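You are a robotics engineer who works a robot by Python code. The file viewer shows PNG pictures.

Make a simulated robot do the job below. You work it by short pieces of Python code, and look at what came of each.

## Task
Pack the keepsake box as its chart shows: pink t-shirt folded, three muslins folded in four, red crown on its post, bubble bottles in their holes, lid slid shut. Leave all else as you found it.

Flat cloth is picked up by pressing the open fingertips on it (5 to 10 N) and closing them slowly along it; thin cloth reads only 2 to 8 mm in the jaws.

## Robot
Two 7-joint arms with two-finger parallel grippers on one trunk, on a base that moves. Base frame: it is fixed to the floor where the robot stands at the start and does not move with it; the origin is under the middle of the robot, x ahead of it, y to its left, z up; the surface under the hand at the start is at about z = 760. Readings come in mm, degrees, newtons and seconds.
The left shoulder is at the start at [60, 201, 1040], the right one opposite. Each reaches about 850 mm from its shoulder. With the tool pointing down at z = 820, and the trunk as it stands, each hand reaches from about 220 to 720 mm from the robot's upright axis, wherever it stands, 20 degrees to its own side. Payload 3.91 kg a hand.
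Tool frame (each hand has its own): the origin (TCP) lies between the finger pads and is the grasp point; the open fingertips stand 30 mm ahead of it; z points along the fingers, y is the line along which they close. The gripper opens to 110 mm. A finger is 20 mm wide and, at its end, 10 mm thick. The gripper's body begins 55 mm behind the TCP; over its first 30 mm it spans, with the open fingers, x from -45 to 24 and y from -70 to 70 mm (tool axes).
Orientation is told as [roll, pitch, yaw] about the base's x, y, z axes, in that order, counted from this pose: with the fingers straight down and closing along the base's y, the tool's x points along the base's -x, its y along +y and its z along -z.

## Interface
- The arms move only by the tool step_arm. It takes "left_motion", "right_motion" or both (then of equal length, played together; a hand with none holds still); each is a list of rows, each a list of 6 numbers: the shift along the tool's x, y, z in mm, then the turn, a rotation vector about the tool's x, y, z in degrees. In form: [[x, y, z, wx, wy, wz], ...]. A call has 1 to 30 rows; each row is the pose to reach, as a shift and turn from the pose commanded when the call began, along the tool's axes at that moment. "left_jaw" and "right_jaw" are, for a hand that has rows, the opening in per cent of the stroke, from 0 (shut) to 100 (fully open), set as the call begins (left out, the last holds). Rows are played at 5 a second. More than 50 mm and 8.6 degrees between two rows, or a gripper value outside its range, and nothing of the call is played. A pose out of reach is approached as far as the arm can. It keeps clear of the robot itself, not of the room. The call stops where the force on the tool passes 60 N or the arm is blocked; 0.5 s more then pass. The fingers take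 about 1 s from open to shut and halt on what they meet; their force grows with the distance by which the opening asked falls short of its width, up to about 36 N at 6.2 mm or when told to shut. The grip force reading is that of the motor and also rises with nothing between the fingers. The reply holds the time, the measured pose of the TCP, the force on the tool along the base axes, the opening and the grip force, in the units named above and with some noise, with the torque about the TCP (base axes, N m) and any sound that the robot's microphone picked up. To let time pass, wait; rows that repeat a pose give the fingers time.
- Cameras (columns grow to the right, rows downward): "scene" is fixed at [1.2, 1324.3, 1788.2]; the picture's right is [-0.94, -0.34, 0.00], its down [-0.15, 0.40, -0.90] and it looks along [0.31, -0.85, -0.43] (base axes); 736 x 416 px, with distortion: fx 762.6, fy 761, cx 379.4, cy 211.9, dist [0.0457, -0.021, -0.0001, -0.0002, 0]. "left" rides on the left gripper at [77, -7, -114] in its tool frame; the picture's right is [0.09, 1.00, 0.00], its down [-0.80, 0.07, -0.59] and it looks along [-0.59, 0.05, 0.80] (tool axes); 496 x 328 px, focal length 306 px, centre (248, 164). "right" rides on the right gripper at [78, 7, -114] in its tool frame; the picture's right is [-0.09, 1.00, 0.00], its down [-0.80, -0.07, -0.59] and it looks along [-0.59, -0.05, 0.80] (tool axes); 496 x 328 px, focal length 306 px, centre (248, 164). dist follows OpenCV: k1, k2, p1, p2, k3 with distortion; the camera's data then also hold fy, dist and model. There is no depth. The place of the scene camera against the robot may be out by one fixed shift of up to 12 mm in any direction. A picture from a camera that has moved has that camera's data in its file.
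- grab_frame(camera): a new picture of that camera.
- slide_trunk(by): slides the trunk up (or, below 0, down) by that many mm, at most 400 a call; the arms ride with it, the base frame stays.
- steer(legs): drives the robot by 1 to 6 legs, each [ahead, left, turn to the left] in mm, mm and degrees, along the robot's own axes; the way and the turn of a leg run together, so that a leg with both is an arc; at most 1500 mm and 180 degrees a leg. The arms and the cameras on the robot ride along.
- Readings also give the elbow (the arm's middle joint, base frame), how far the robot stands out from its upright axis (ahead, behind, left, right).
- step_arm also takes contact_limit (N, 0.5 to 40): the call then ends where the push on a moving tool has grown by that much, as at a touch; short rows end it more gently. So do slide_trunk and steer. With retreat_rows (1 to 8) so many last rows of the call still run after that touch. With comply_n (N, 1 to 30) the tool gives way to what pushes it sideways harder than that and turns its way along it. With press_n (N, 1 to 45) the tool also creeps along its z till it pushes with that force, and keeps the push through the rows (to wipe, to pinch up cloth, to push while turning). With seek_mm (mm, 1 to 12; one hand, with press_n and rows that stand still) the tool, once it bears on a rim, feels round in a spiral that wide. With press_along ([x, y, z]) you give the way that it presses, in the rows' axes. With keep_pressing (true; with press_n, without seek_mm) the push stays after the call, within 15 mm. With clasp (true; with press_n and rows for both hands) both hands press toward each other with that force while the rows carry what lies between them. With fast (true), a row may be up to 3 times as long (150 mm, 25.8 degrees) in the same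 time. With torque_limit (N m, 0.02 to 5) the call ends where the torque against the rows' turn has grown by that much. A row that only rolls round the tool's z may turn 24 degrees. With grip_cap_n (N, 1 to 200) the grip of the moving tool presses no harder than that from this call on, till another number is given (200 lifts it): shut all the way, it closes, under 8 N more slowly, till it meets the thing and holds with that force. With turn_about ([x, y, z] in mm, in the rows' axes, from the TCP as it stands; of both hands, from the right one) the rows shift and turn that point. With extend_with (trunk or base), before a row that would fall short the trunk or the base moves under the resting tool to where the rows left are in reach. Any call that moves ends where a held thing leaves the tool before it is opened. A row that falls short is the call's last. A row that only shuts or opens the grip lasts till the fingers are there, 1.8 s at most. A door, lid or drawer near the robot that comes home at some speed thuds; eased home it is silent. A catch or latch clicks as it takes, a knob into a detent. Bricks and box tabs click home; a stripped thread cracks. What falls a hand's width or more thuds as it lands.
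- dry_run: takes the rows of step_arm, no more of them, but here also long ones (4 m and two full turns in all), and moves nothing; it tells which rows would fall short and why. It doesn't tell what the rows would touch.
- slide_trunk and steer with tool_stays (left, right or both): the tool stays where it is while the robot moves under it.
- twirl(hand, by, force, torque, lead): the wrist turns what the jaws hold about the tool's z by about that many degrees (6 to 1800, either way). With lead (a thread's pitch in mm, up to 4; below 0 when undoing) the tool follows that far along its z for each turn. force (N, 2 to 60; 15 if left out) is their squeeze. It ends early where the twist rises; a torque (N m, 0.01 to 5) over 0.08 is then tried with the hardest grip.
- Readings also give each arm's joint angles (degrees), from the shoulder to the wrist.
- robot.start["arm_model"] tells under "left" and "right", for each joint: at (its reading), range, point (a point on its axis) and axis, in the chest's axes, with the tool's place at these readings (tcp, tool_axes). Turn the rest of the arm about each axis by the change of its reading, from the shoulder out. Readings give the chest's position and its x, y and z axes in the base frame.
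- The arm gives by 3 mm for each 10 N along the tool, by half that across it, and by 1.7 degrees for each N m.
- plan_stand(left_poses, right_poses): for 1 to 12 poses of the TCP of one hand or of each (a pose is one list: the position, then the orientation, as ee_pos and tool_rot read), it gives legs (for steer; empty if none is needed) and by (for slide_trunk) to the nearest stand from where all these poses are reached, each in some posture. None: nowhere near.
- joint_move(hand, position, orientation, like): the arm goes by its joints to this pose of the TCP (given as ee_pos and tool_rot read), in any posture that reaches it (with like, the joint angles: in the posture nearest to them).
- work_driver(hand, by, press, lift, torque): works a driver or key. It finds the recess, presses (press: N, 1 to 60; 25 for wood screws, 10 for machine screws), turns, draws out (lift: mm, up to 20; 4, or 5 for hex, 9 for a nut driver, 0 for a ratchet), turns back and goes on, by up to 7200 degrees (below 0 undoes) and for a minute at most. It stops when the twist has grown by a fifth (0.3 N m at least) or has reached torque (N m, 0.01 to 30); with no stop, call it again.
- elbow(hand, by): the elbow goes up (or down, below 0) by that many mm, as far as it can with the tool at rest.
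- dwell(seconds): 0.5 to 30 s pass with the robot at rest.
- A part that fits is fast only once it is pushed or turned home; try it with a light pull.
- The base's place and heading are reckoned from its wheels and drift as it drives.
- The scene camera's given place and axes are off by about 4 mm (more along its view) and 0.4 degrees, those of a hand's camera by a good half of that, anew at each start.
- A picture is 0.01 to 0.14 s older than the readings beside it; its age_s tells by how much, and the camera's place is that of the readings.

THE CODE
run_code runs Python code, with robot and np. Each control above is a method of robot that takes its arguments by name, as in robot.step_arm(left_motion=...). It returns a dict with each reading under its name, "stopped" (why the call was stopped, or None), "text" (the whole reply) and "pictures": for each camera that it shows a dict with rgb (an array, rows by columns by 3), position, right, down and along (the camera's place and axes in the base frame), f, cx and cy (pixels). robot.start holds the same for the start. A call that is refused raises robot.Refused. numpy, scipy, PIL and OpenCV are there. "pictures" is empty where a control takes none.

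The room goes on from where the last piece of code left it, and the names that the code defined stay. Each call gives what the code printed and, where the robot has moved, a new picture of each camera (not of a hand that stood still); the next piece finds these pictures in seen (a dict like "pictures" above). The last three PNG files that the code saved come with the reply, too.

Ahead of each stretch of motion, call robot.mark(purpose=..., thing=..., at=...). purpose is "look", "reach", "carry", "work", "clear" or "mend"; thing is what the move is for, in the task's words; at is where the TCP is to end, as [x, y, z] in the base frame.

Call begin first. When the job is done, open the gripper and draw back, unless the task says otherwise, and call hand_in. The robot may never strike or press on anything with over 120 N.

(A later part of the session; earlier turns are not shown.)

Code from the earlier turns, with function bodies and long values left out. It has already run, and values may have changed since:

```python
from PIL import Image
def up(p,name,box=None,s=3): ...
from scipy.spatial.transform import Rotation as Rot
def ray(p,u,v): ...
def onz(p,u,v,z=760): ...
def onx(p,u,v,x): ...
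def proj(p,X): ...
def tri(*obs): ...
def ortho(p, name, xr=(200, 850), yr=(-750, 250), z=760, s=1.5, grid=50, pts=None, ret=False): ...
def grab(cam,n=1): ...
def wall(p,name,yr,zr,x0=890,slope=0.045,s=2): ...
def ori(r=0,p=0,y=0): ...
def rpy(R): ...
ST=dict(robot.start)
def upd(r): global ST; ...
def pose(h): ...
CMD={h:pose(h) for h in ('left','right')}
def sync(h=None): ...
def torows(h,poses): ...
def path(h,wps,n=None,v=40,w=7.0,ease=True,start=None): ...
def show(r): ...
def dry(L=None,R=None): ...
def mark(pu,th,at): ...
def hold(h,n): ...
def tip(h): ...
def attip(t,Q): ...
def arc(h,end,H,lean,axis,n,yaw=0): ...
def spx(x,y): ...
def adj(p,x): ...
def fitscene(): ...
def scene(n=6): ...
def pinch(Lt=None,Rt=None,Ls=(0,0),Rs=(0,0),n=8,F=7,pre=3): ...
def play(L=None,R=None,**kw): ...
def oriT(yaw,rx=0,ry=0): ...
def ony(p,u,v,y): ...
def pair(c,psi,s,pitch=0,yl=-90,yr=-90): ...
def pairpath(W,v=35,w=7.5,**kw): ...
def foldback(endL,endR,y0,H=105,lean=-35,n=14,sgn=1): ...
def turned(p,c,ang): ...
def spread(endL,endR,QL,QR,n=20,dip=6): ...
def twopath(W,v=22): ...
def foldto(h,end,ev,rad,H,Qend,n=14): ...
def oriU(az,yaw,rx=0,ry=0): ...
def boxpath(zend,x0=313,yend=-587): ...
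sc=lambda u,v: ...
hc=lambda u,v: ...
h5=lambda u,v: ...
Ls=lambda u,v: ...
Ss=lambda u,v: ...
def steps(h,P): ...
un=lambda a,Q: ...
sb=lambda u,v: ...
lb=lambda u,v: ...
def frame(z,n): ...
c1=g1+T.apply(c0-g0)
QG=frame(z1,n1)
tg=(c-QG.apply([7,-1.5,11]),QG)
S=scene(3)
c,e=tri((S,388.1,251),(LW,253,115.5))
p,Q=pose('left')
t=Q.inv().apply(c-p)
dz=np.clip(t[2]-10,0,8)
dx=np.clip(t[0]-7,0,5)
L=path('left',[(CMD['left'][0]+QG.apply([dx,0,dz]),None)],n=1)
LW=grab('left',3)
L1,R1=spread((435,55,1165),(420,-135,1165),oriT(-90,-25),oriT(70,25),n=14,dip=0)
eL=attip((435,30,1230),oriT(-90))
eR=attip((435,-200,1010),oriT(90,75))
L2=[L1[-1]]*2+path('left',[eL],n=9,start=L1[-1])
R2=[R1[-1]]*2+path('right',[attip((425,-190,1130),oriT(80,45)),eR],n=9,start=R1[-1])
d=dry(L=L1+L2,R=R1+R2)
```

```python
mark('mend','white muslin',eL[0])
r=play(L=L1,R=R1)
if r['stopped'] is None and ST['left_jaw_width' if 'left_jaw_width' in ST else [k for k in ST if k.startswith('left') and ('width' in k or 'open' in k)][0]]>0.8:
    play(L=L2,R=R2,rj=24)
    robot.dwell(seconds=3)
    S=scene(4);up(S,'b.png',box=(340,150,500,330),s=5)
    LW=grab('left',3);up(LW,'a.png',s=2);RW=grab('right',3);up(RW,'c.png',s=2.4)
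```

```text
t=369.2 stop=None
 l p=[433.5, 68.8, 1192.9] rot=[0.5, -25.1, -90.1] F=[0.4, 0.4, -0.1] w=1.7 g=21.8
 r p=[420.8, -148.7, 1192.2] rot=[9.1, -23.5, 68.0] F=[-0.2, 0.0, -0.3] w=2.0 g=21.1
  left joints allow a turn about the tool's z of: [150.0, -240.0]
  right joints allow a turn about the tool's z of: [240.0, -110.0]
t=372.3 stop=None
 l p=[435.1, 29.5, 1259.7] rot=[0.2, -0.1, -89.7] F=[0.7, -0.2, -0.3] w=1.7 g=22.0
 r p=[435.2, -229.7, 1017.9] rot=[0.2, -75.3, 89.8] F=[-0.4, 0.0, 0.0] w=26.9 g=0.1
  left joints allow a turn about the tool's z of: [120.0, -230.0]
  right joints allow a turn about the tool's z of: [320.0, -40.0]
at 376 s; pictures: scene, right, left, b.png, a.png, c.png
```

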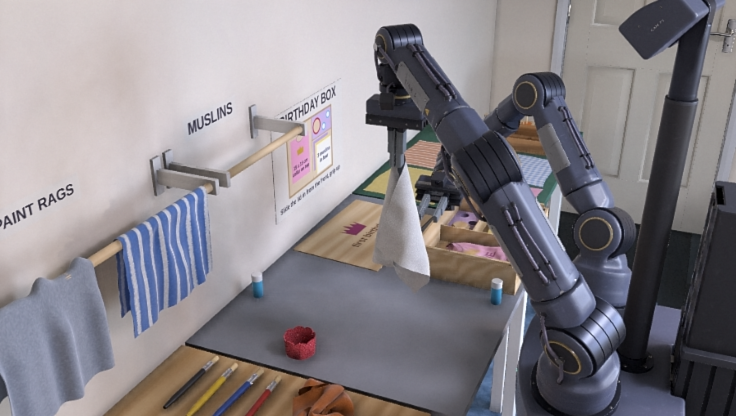

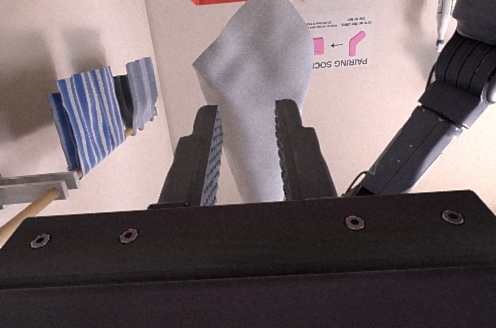

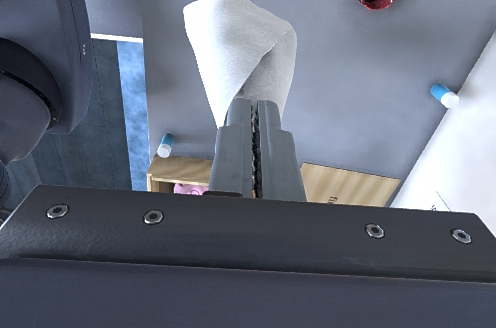

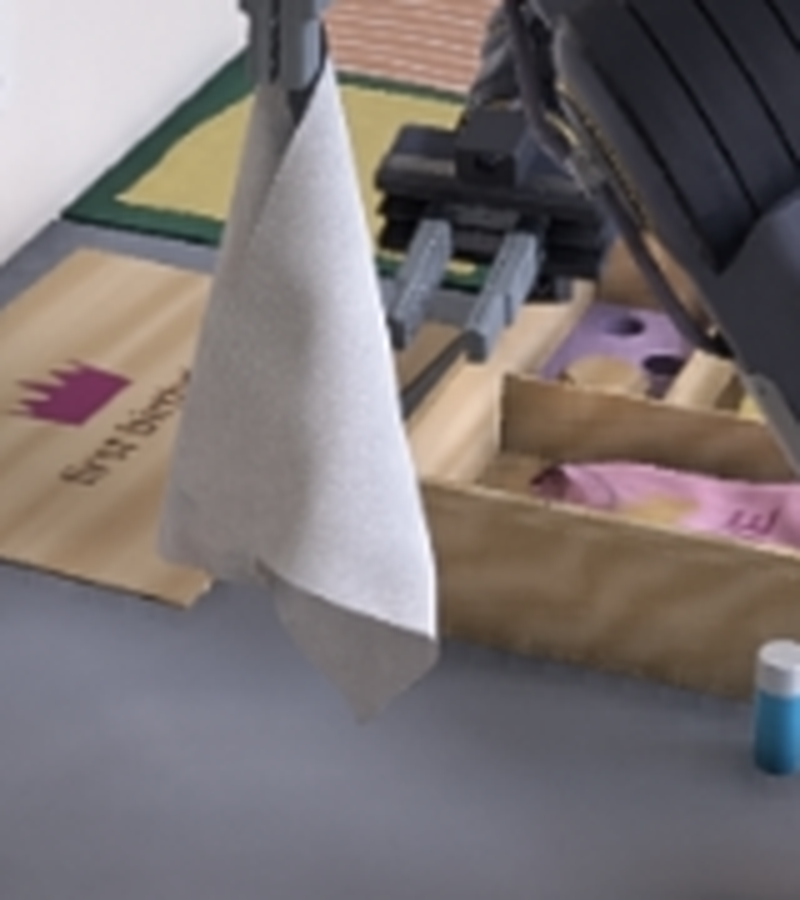

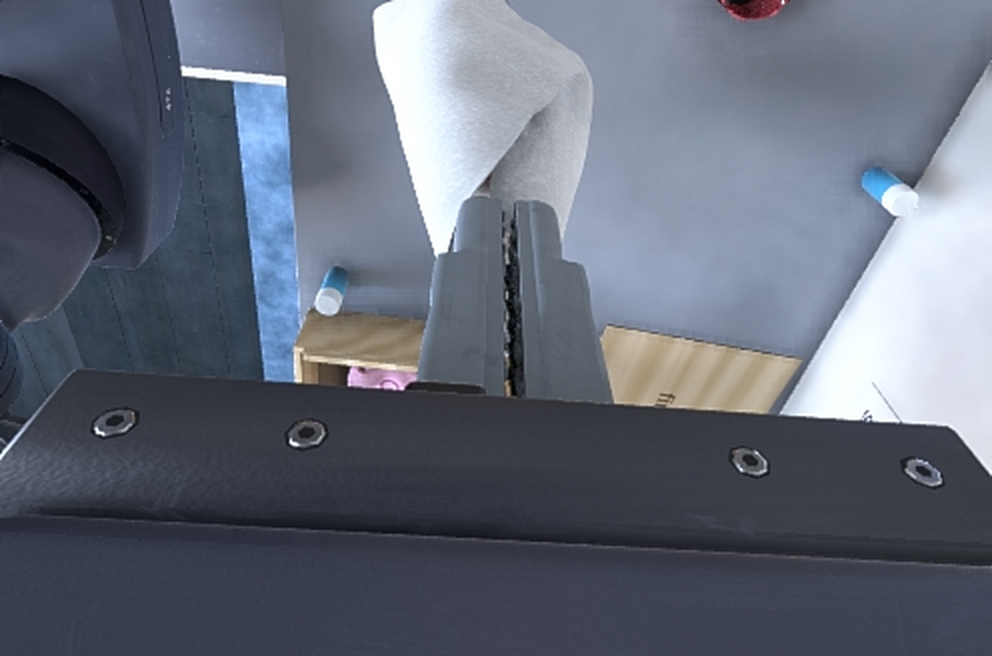

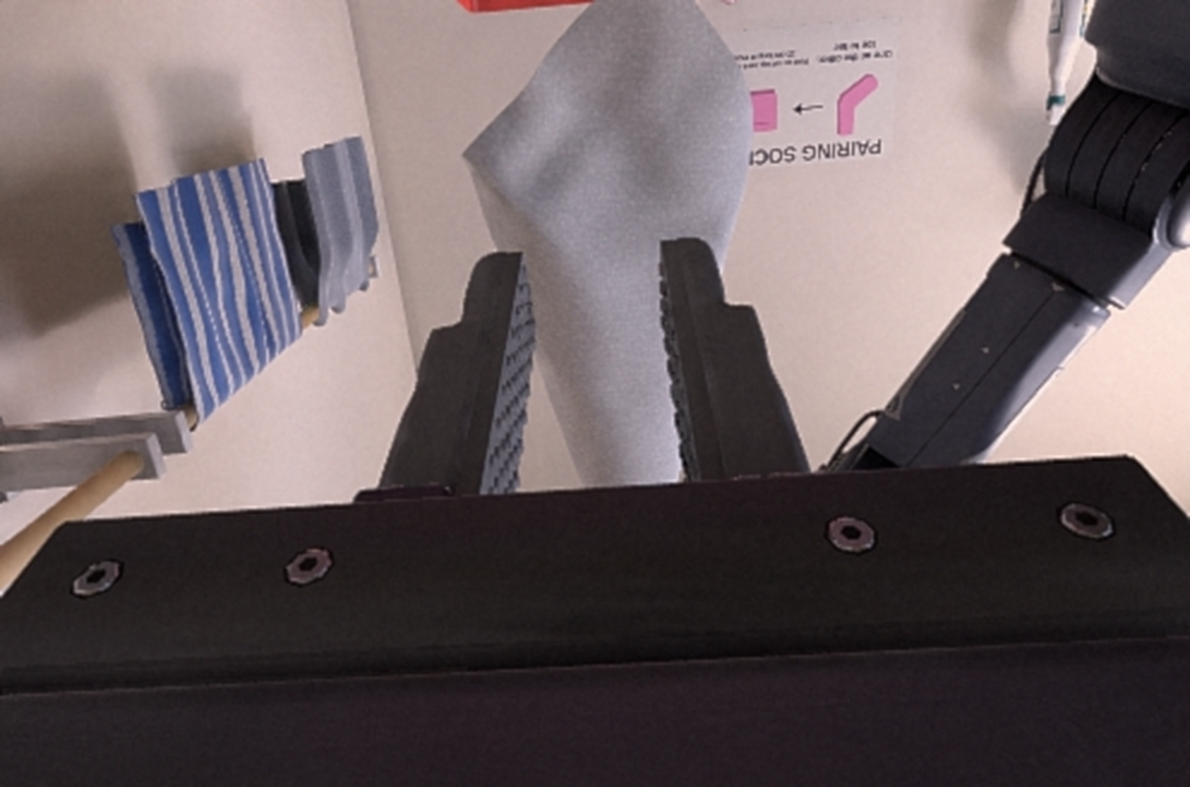

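```python
S=scene(6);RW=grab('right',6);LW=grab('left',4)
up(S,'b.png',box=(360,220,440,300),s=12);up(RW,'c.png',box=(170,0,330,130),s=7);up(LW,'a.png',box=(170,0,320,130),s=7)
print(tri((S,160/5+340-.4,555/5+150-.4),(RW,463/2.4-.3,153/2.4-.3)))
```

```text
(array([498.2,  -6. , 987.7]), [1.1, 1.1])
at 377 s; pictures: b.png, c.png, a.png
```

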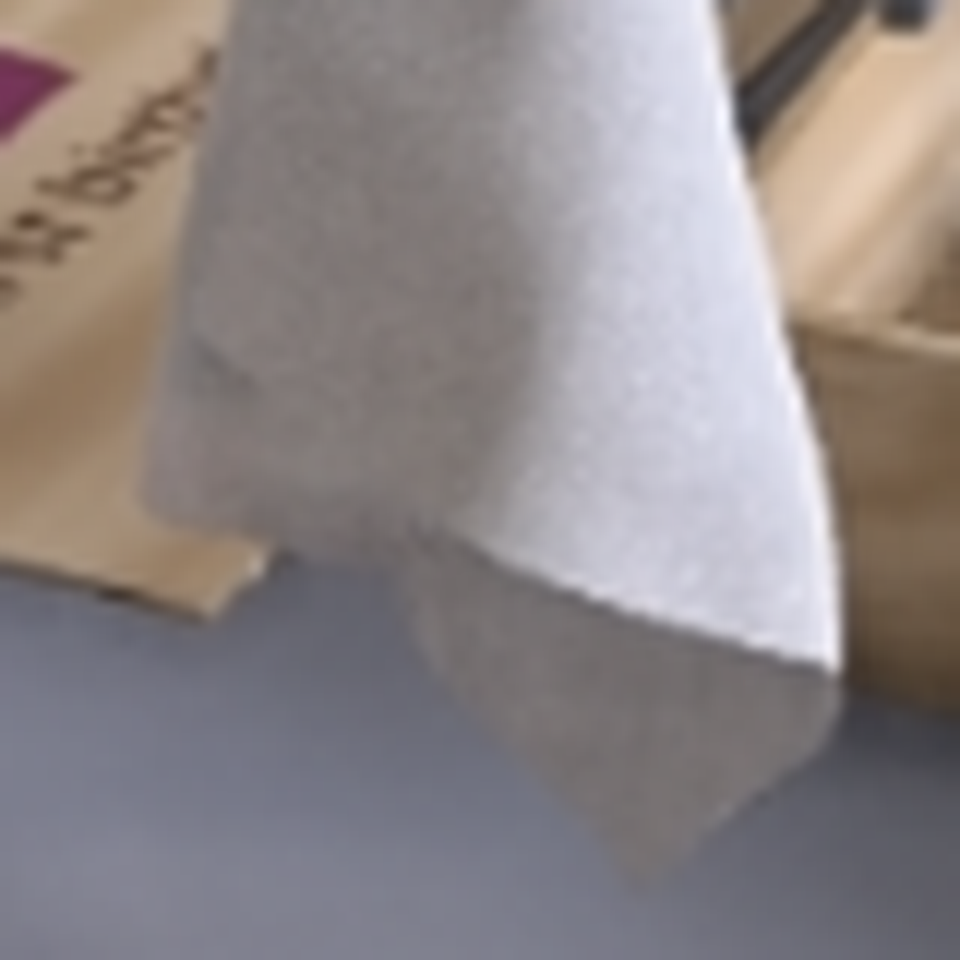

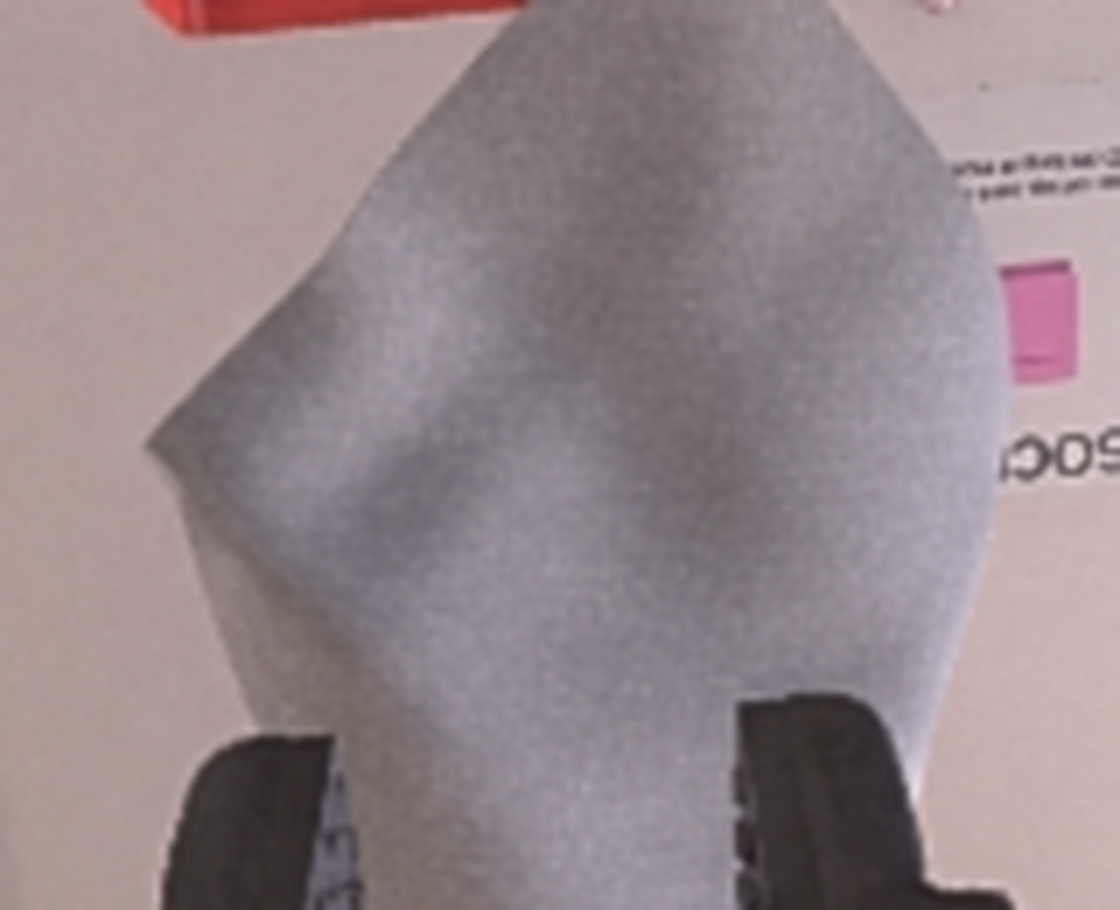

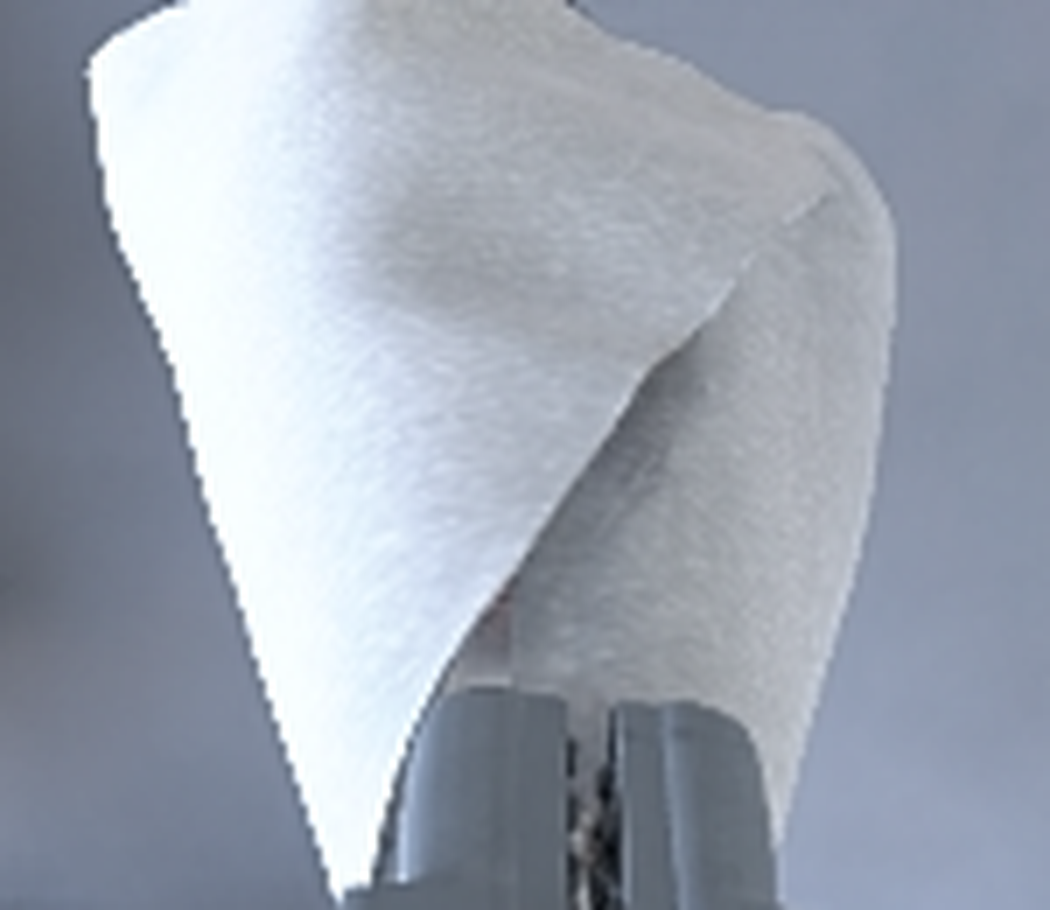

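```python
l7=lambda u,v:(LW,u/7+170-.43,v/7-.43);s12=lambda u,v:(S,u/12+360-.46,v/12+220-.46)
for l in [(838,180),(830,160),(850,185)]:
    c,e=tri(l7(*l),s12(195,340));print(c,e,np.linalg.norm(c-tip('left')))
c,e=tri(l7(890,215),s12(145,505));print(c,e,np.linalg.norm(c-tip('left')))
up(S,'b.png',box=(365,160,425,270),s=9)
a=S['rgb'][225:275,365:415].astype(float).mean(2);a=np.clip((a-95)*4.5,0,255).astype(np.uint8);Image.fromarray(a).resize((900,900),Image.BICUBIC).save('a.png')
```

```text
[ 473.5   40.4 1046. ] [2.3, 2.3] 188.30842287775837
[ 472.    43.3 1047.7] [1.9, 1.9] 186.5176391297758
[ 474.6   39.6 1045.4] [3.1, 3.1] 189.0060540775931
[ 488.3   27.2 1004. ] [3.0, 3.0] 232.20792106745927
at 377 s; pictures: b.png, a.png
```

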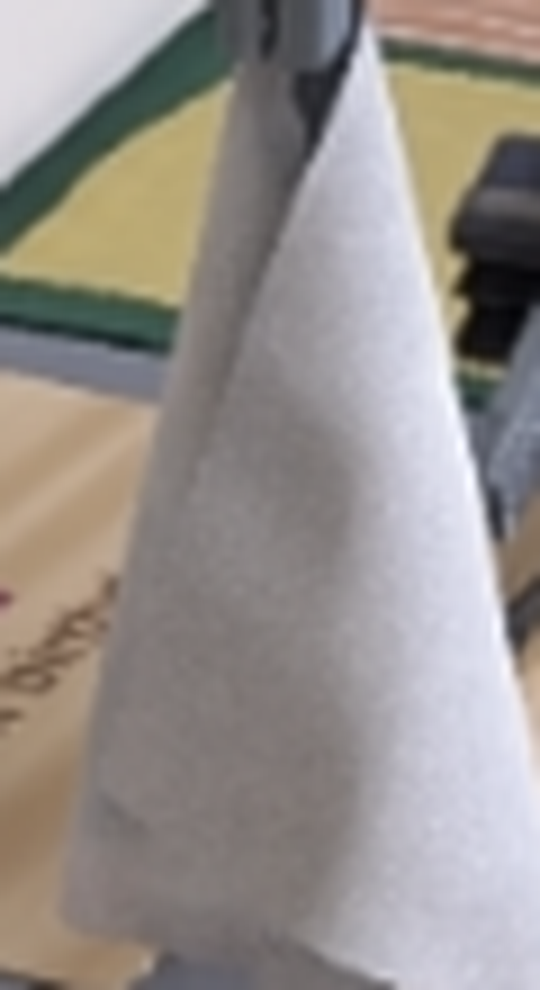

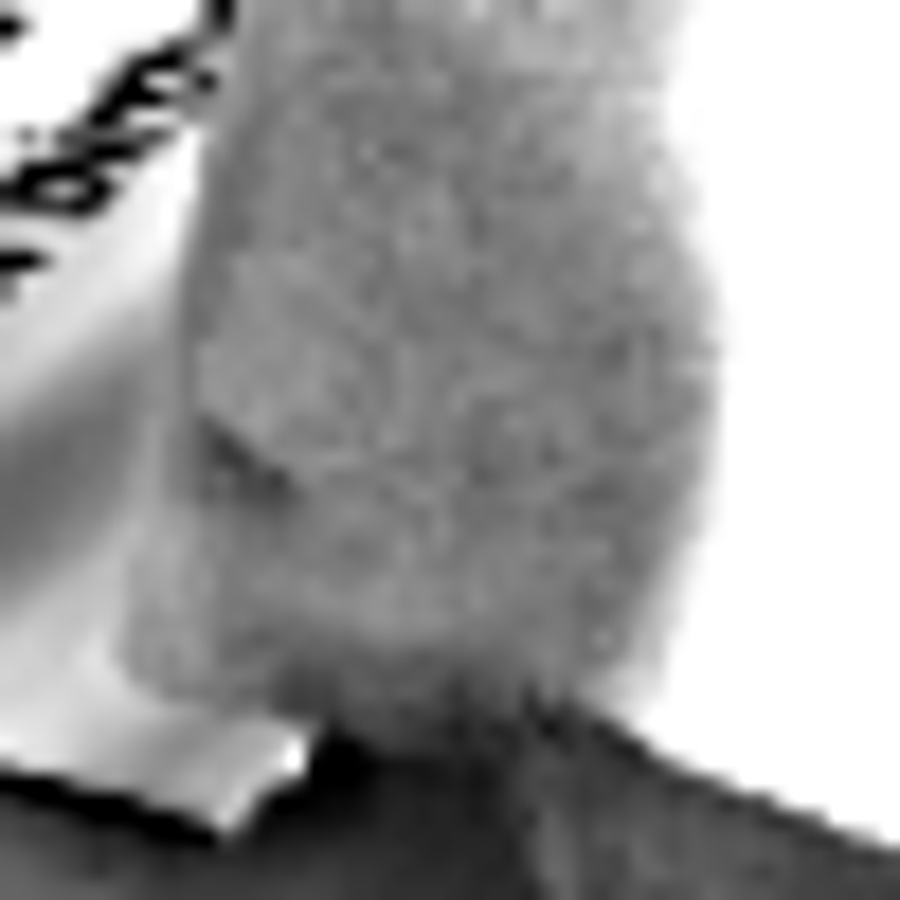

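```python
eL=attip((385,70,1190),oriU(-30,0,0,50))
Qr0=CMD['right'][1];p0=CMD['right'][0]
eR=attip((385,-160,975),Qr0*Rot.from_euler('z',180,degrees=True))
n=24;sp=np.ones(n);sp[0]=sp[-1]=.5;s_=np.cumsum(sp)/sp.sum()
R=[(p0+(eR[0]-p0)*s,Qr0*Rot.from_euler('z',180*s,degrees=True)) for s in s_]
L=path('left',[eL],n=15);L+=[L[-1]]*(n-15)
d=dry(L=L,R=R);print(d['text'][:500],steps('left',L),steps('right',R),rpy(eR[1]))
```

```text
left hand would fall short: row 3, 4, 5, 6, 7, 8, 9, 10, 11, 12, 13, 14, 15, 16, 17, 18, 19, 20, 21, 22, 23, 24 (row 3: joint 6 at its end (1 is at the shoulder); short by 4.0 mm and 4.0 degrees; no clear posture reaches the last pose from here; it does with the base 300.0 mm ahead and 0.0 to the left; with extend_with the robot looks for a place from which the rows are in reach)
right hand would fall short: row 24 (row 24: joint 2, 7 at its end (1 is at the shoulder); short by 1.0 mm and 48.0 degrees; another posture of the arm reaches the last pose; with extend_with the robot looks for a place from which the rows are in reach)
left hand would fall short: row 3, 4, 5, 6, 7, 8, 9, 10, 11, 12, 13, 14, 15, 16, 17, 18, 19, 20, 21, 22, 23, 24 (row 3: joint 6 at its end (1 is at the shoulder); short by 4.0 mm and 4.0 degrees; no clear posture reaches the last pose from here; it does with the base 300.0 mm ahead and 0.0 to the left; with extend_with the robot looks for a place from which the rows are in reach)
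right hand would fall short: row 24 (row 24: joint 2, 7 at its end (1 is at the shoulder); short by 1.0 mm and 48.0 d (np.float64(4.678869599586427), np.float64(5.469986304535513)) (np.float64(3.172721634636221), np.float64(7.826086956521763)) [ -0.  75. -90.]
at 377 s; pictures: scene
```

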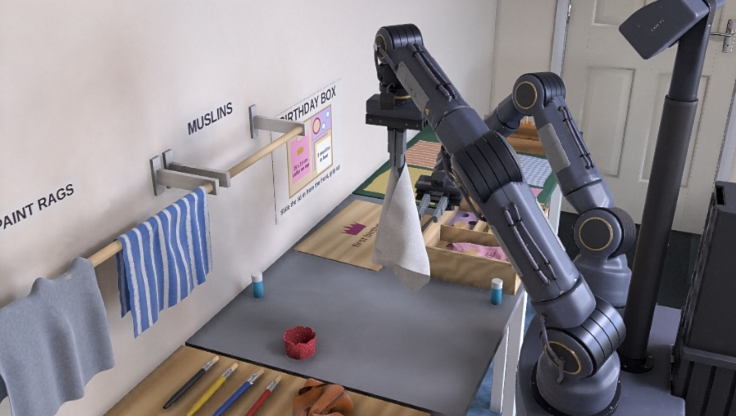

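```python
print(ST.get('left_joints'),[k for k in ST if k.startswith('left')])
for t,yaw,tl in [((480,100,1170),-75,50),((480,100,1170),-85,50),((480,120,1150),-65,50),((450,60,1150),-75,50),((450,60,1150),-90,55),((500,150,1150),-60,50)]:
    L=path('left',[attip(t,oriU(yaw,0,0,tl))],n=12)
    d=robot.dry_run(left_motion=rows('left',L)) if 'rows' in globals() else dry(L=L)
    print(t,yaw,tl,d['text'][:170])
```

```text
None ['left_ee_pos', 'left_tool_rot', 'left_contact_force', 'left_torque', 'left_grip_width', 'left_grasp_force', 'left_joint angles', 'left_elbow', "left joints allow a turn about the tool's z of", 'left_mean force']
left hand would fall short: row 5, 6, 7, 8, 9, 10, 11, 12 (row 5: joint 6 at its end (1 is at the shoulder); short by 11.0 mm and 5.0 degrees; the last pose is in reach with the trunk moved by 50.0 mm; with extend_with the robot looks for a place from which the rows are in reach)
(480, 100, 1170) -75 50 left hand would fall short: row 5, 6, 7, 8, 9, 10, 11, 12 (row 5: joint 6 at its end (1 is at the shoulder); short by 11.0 mm and 5.0 degrees; the last pose is in reach w
every row is in reach
(480, 100, 1170) -85 50 every row is in reach
left hand would fall short: row 4, 5, 6, 7, 8, 9, 10, 11, 12 (row 4: joint 6 at its end (1 is at the shoulder); short by 3.0 mm and 1.0 degrees; the last pose is in reach with the trunk moved by 100.0 mm; with extend_with the robot looks for a place from which the rows are in reach)
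(480, 120, 1150) -65 50 left hand would fall short: row 4, 5, 6, 7, 8, 9, 10, 11, 12 (row 4: joint 6 at its end (1 is at the shoulder); short by 3.0 mm and 1.0 degrees; the last pose is in reach
left hand would fall short: row 6, 7, 8, 9, 10, 11, 12 (row 6: joint 6 at its end (1 is at the shoulder); short by 9.0 mm and 5.0 degrees; the last pose is in reach with the trunk moved by 50.0 mm; with extend_with the robot looks for a place from which the rows are in reach)
(450, 60, 1150) -75 50 left hand would fall short: row 6, 7, 8, 9, 10, 11, 12 (row 6: joint 6 at its end (1 is at the shoulder); short by 9.0 mm and 5.0 degrees; the last pose is in reach with 
every row is in reach
(450, 60, 1150) -90 55 every row is in reach
left hand would fall short: row 4, 5, 6, 7, 8, 9, 10, 11, 12 (row 4: joint 6 at its end (1 is at the shoulder); short by 11.0 mm and 4.0 degrees; the last pose is in reach with the trunk moved by 100.0 mm; with extend_with the robot looks for a place from which the rows are in reach)
(500, 150, 1150) -60 50 left hand would fall short: row 4, 5, 6, 7, 8, 9, 10, 11, 12 (row 4: joint 6 at its end (1 is at the shoulder); short by 11.0 mm and 4.0 degrees; the last pose is in reac
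at 377 s; pictures: scene
```

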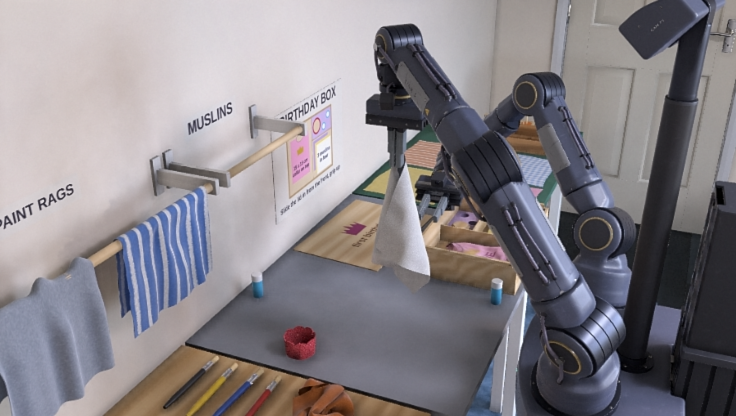

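```python
eL=attip((480,100,1180),oriU(-85,0,0,52))
L=path('left',[eL],n=12)
d=dry(L=L);print(d['text'][:200])
if 'every row' in d['text']:
    mark('mend','white muslin',eL[0])
    play(L=L)
    robot.dwell(seconds=2)
    S=scene(5);up(S,'b.png',box=(310,170,450,350),s=5.5)
    LW=grab('left',3);up(LW,'a.png',s=2);RW=grab('right',4);up(RW,'c.png',s=2.4)
```

```text
every row is in reach
every row is in reach
t=379.4 stop=None
 l p=[482.5, 75.8, 1198.7] rot=[0.4, 51.9, -84.5] F=[0.3, -0.3, -0.6] w=1.7 g=21.9
 r p=[435.3, -229.5, 1018.2] rot=[0.3, -75.3, 89.8] F=[-0.4, -0.1, -0.1] w=26.9 g=0.0
  left joints allow a turn about the tool's z of: [90.0, -280.0]
at 382 s; pictures: scene, left, b.png, a.png, c.png
```

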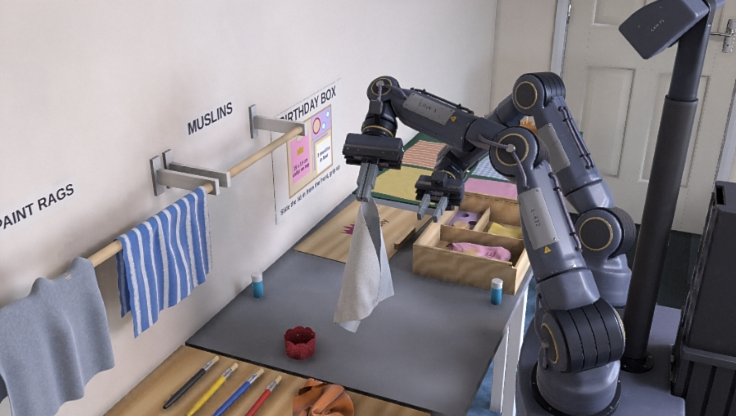

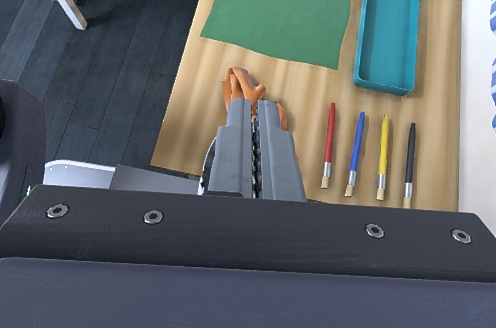

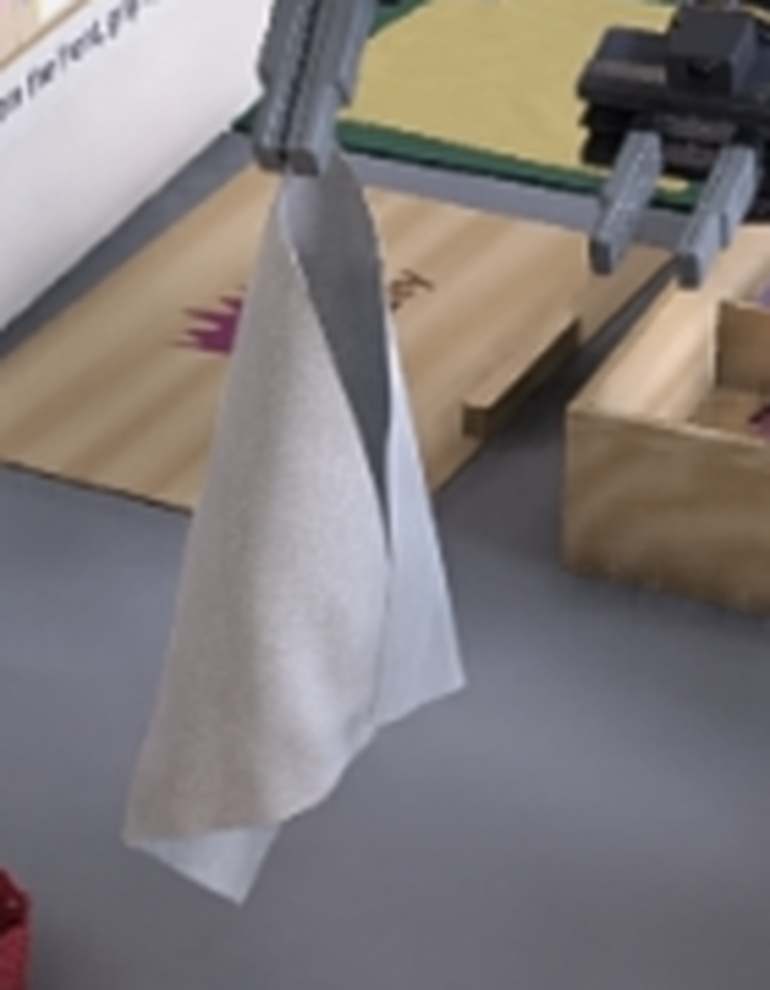

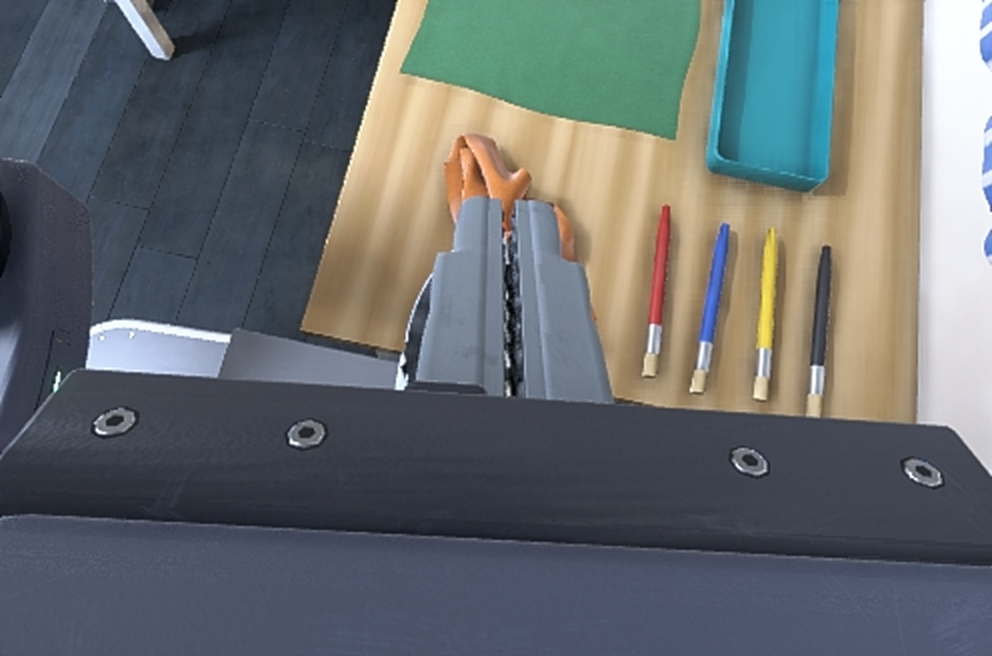

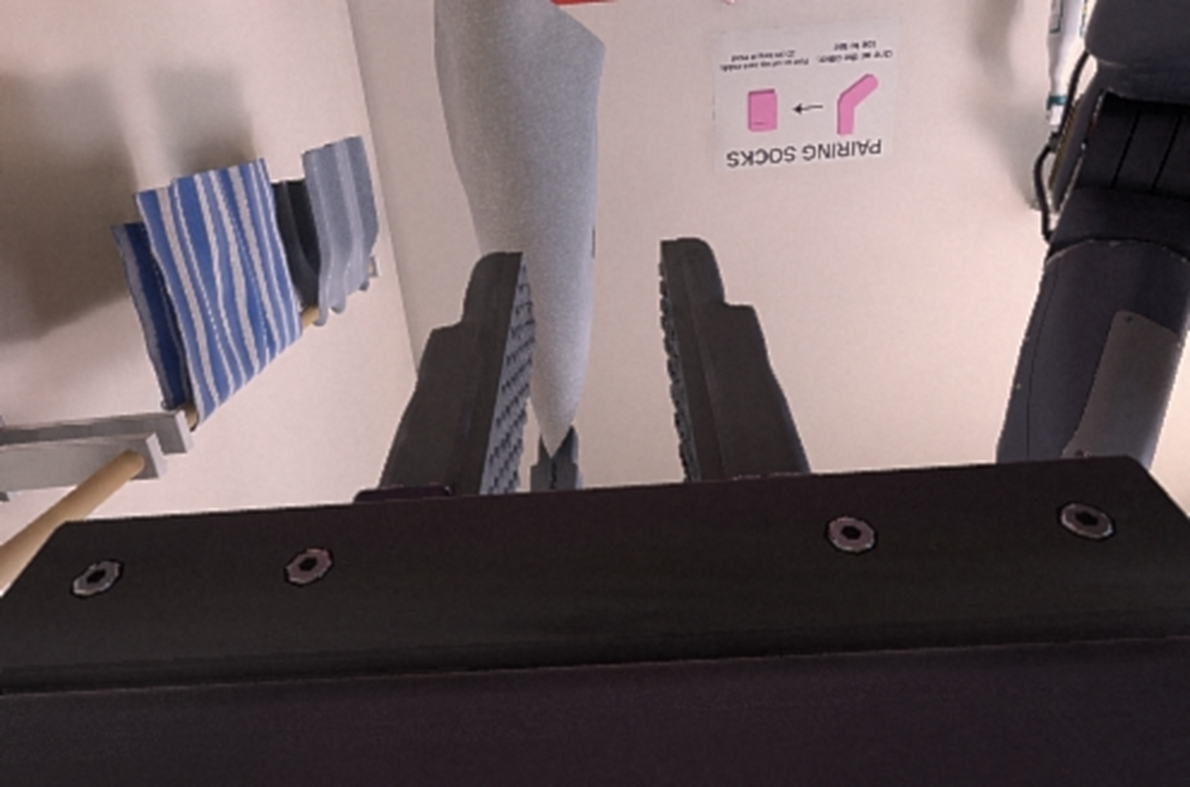

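```python
sb=lambda u,v:(S,u/5.5+310-.41,v/5.5+170-.41);rb=lambda u,v:(RW,u/2.4-.3,v/2.4-.3)
c,e=tri(sb(465,684),rb(605,47));print(c,e,np.linalg.norm(c-tip('left')))
def match(pa,edge,fa,fb):
    ed=np.array(edge,float);E=np.concatenate([np.linspace(ed[i],ed[i+1],40) for i in range(len(ed)-1)])
    res=[tri(fa(*pa),fb(*q)) for q in E];k=np.argmin([x[1][0] for x in res]);return res[k][0],res[k][1],E[k].round()
for q in [(585,28),(570,14),(557,4)]: print(match(q,[(465,684),(378,726),(320,800),(280,822),(240,903)],rb,sb))
for q in [(600,100),(597,180),(594,240)]: print(match(q,[(465,684),(445,560),(420,440),(395,340),(380,250)],rb,sb))
up(S,'b.png',box=(355,250,410,320),s=14);up(RW,'c.png',box=(180,0,280,110),s=9)
```

```text
[429.9  44.  946.8] [0.6, 0.6] 245.03862798235798
(array([439.4,  40.9, 937.9]), [0.1, 0.1], array([443., 695.]))
(array([446. ,  37.3, 931.5]), [0.1, 0.1], array([429., 701.]))
(array([451.7,  36.3, 926.7]), [0.1, 0.1], array([416., 708.]))
(array([434.9,  40.3, 971.3]), [0.0, 0.0], array([455., 620.]))
(array([ 440. ,   44.2, 1010.6]), [0.1, 0.1], array([439., 532.]))
(array([ 444.3,   49.3, 1042.7]), [0.2, 0.2], array([424., 462.]))
at 382 s; pictures: b.png, c.png
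```

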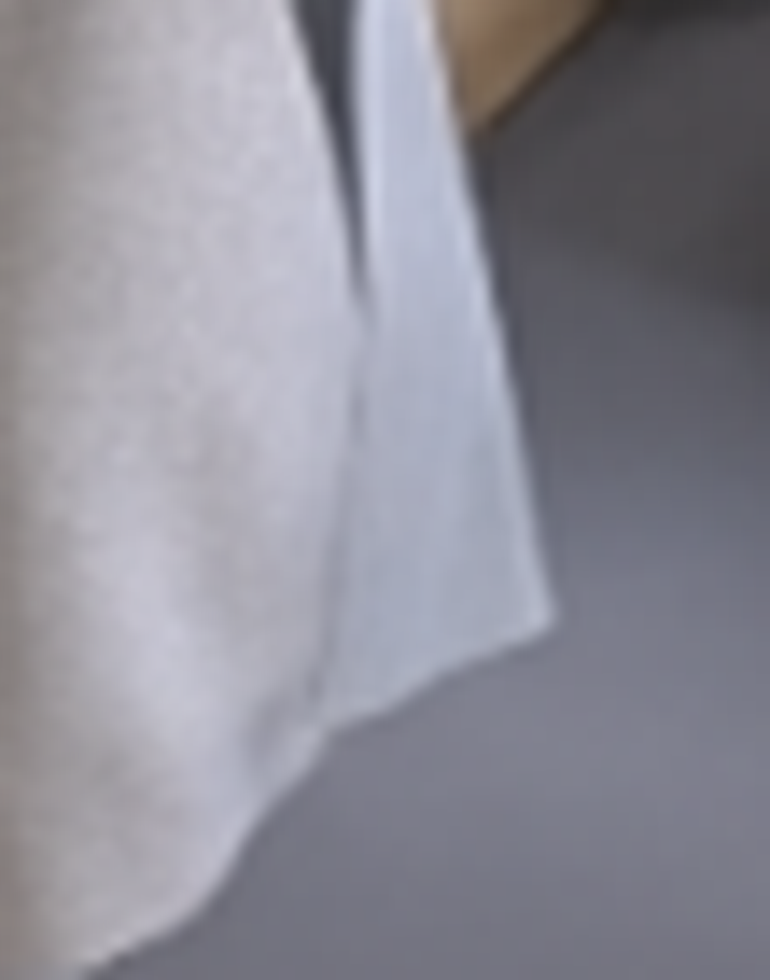

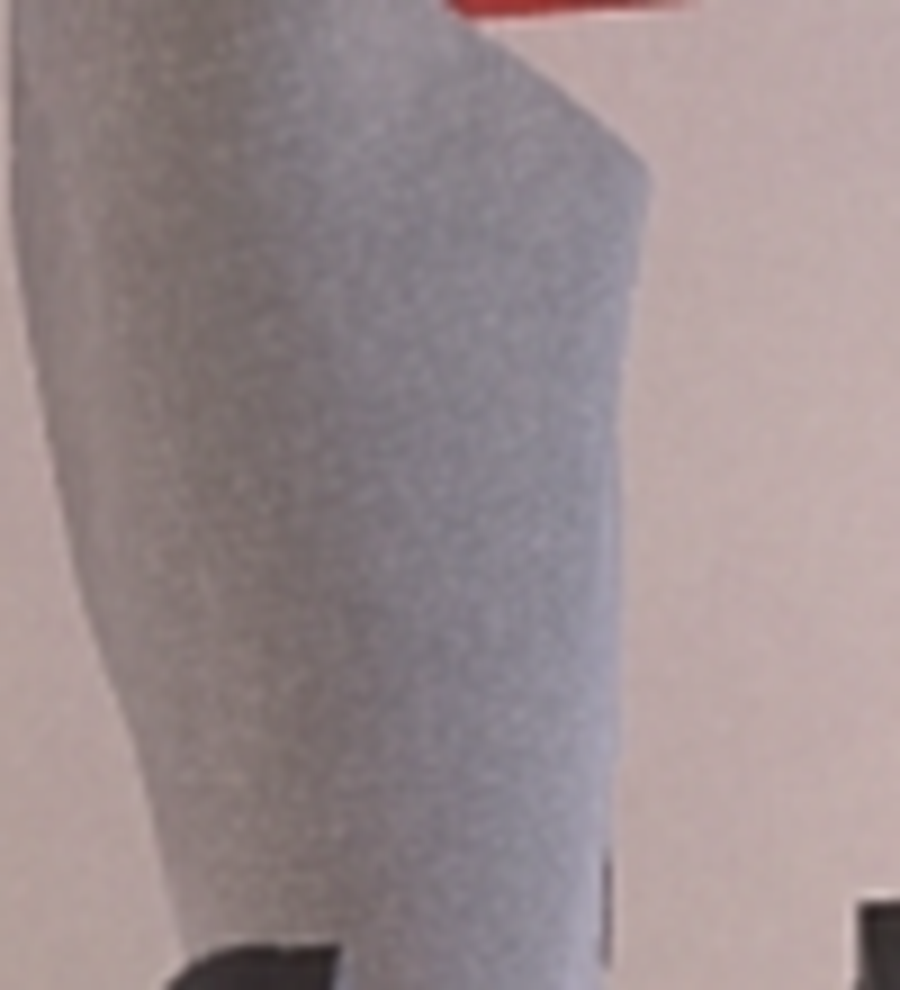

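```python
S=scene(16)
def enh(p,name,box,s,lo=None,hi=None):
    a=p['rgb'][box[1]:box[3],box[0]:box[2]].astype(float)
    lo=np.percentile(a,2) if lo is None else lo;hi=np.percentile(a,99.5) if hi is None else hi
    a=np.clip((a-lo)/(hi-lo)*255,0,255).astype(np.uint8)
    Image.fromarray(a).resize((int(a.shape[1]*s),int(a.shape[0]*s)),Image.BICUBIC).save(name)
enh(S,'a.png',(325,250,405,340),11,120,225)
enh(S,'b.png',(340,190,400,280),11,70,235)
```

```text
at 382 s; pictures: a.png, b.png
```

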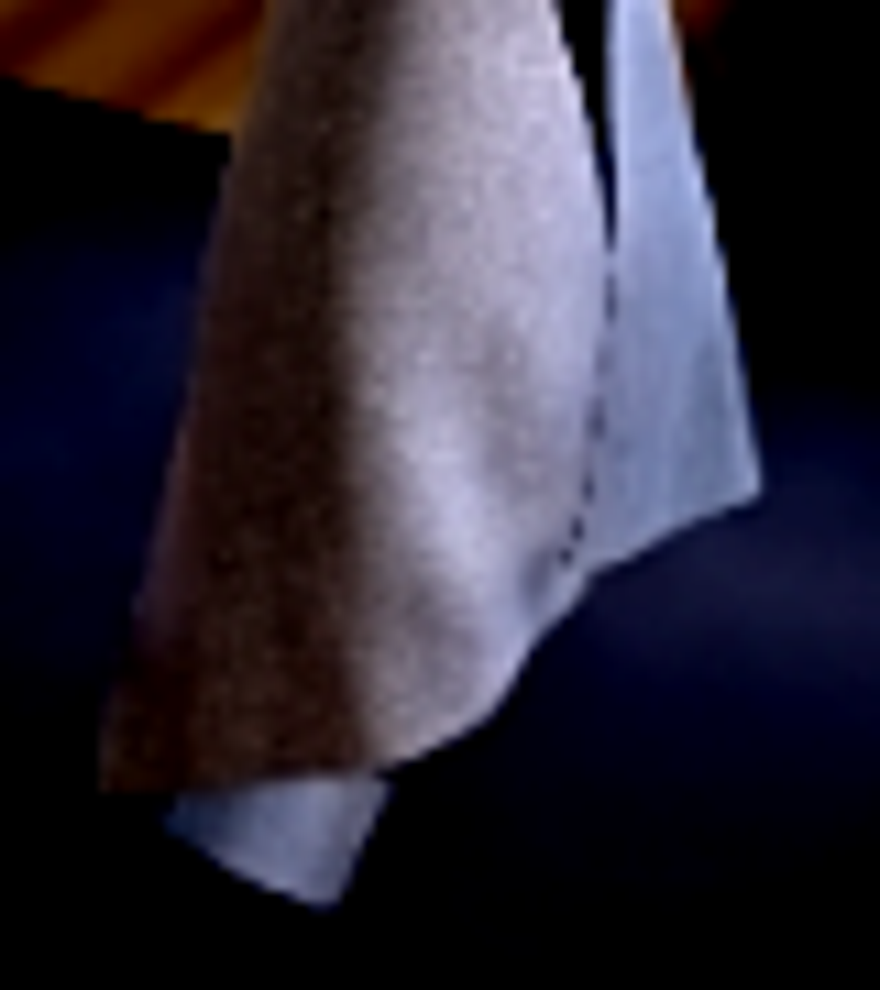

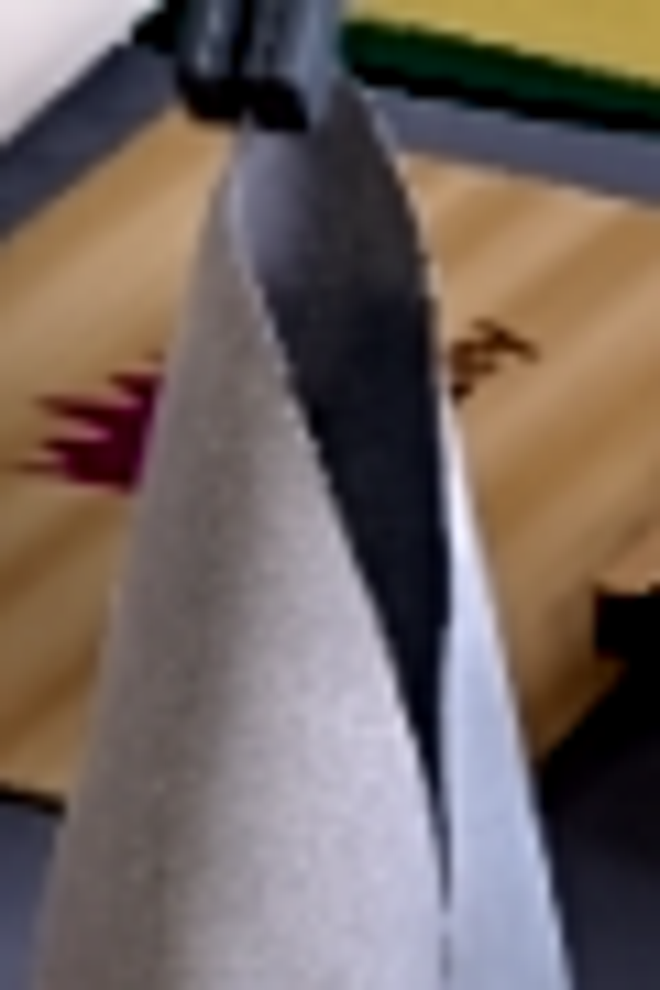

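```python
eL=attip((450,40,1225),oriT(-178))
L=path('left',[eL],n=17)
R=path('right',[attip((470,-130,1075),oriT(90,80))],n=17)
d=dry(L=L,R=R);print(d['text'][:400],steps('left',L))
if 'every row' in d['text']:
    mark('mend','white muslin',eL[0])
    play(L=L,R=R)
    robot.dwell(seconds=2)
    S=scene(8);up(S,'b.png',box=(340,150,470,330),s=5.5)
    LW=grab('left',3);up(LW,'a.png',s=2);RW=grab('right',4);up(RW,'c.png',s=2.4)
```

```text
every row is in reach
every row is in reach (np.float64(4.6570272289074675), np.float64(6.472442377979218))
t=385.9 stop=None
 l p=[450.2, 39.9, 1255.4] rot=[0.2, 0.2, -177.8] F=[0.5, 0.1, 0.1] w=1.7 g=22.0
 r p=[470.9, -160.0, 1080.5] rot=[0.6, -80.1, 89.4] F=[-0.2, -0.1, -0.3] w=26.9 g=0.1
  left joints allow a turn about the tool's z of: [20.0, -340.0]
  right joints allow a turn about the tool's z of: [310.0, -40.0]
at 389 s; pictures: scene, right, left, b.png, a.png, c.png
```

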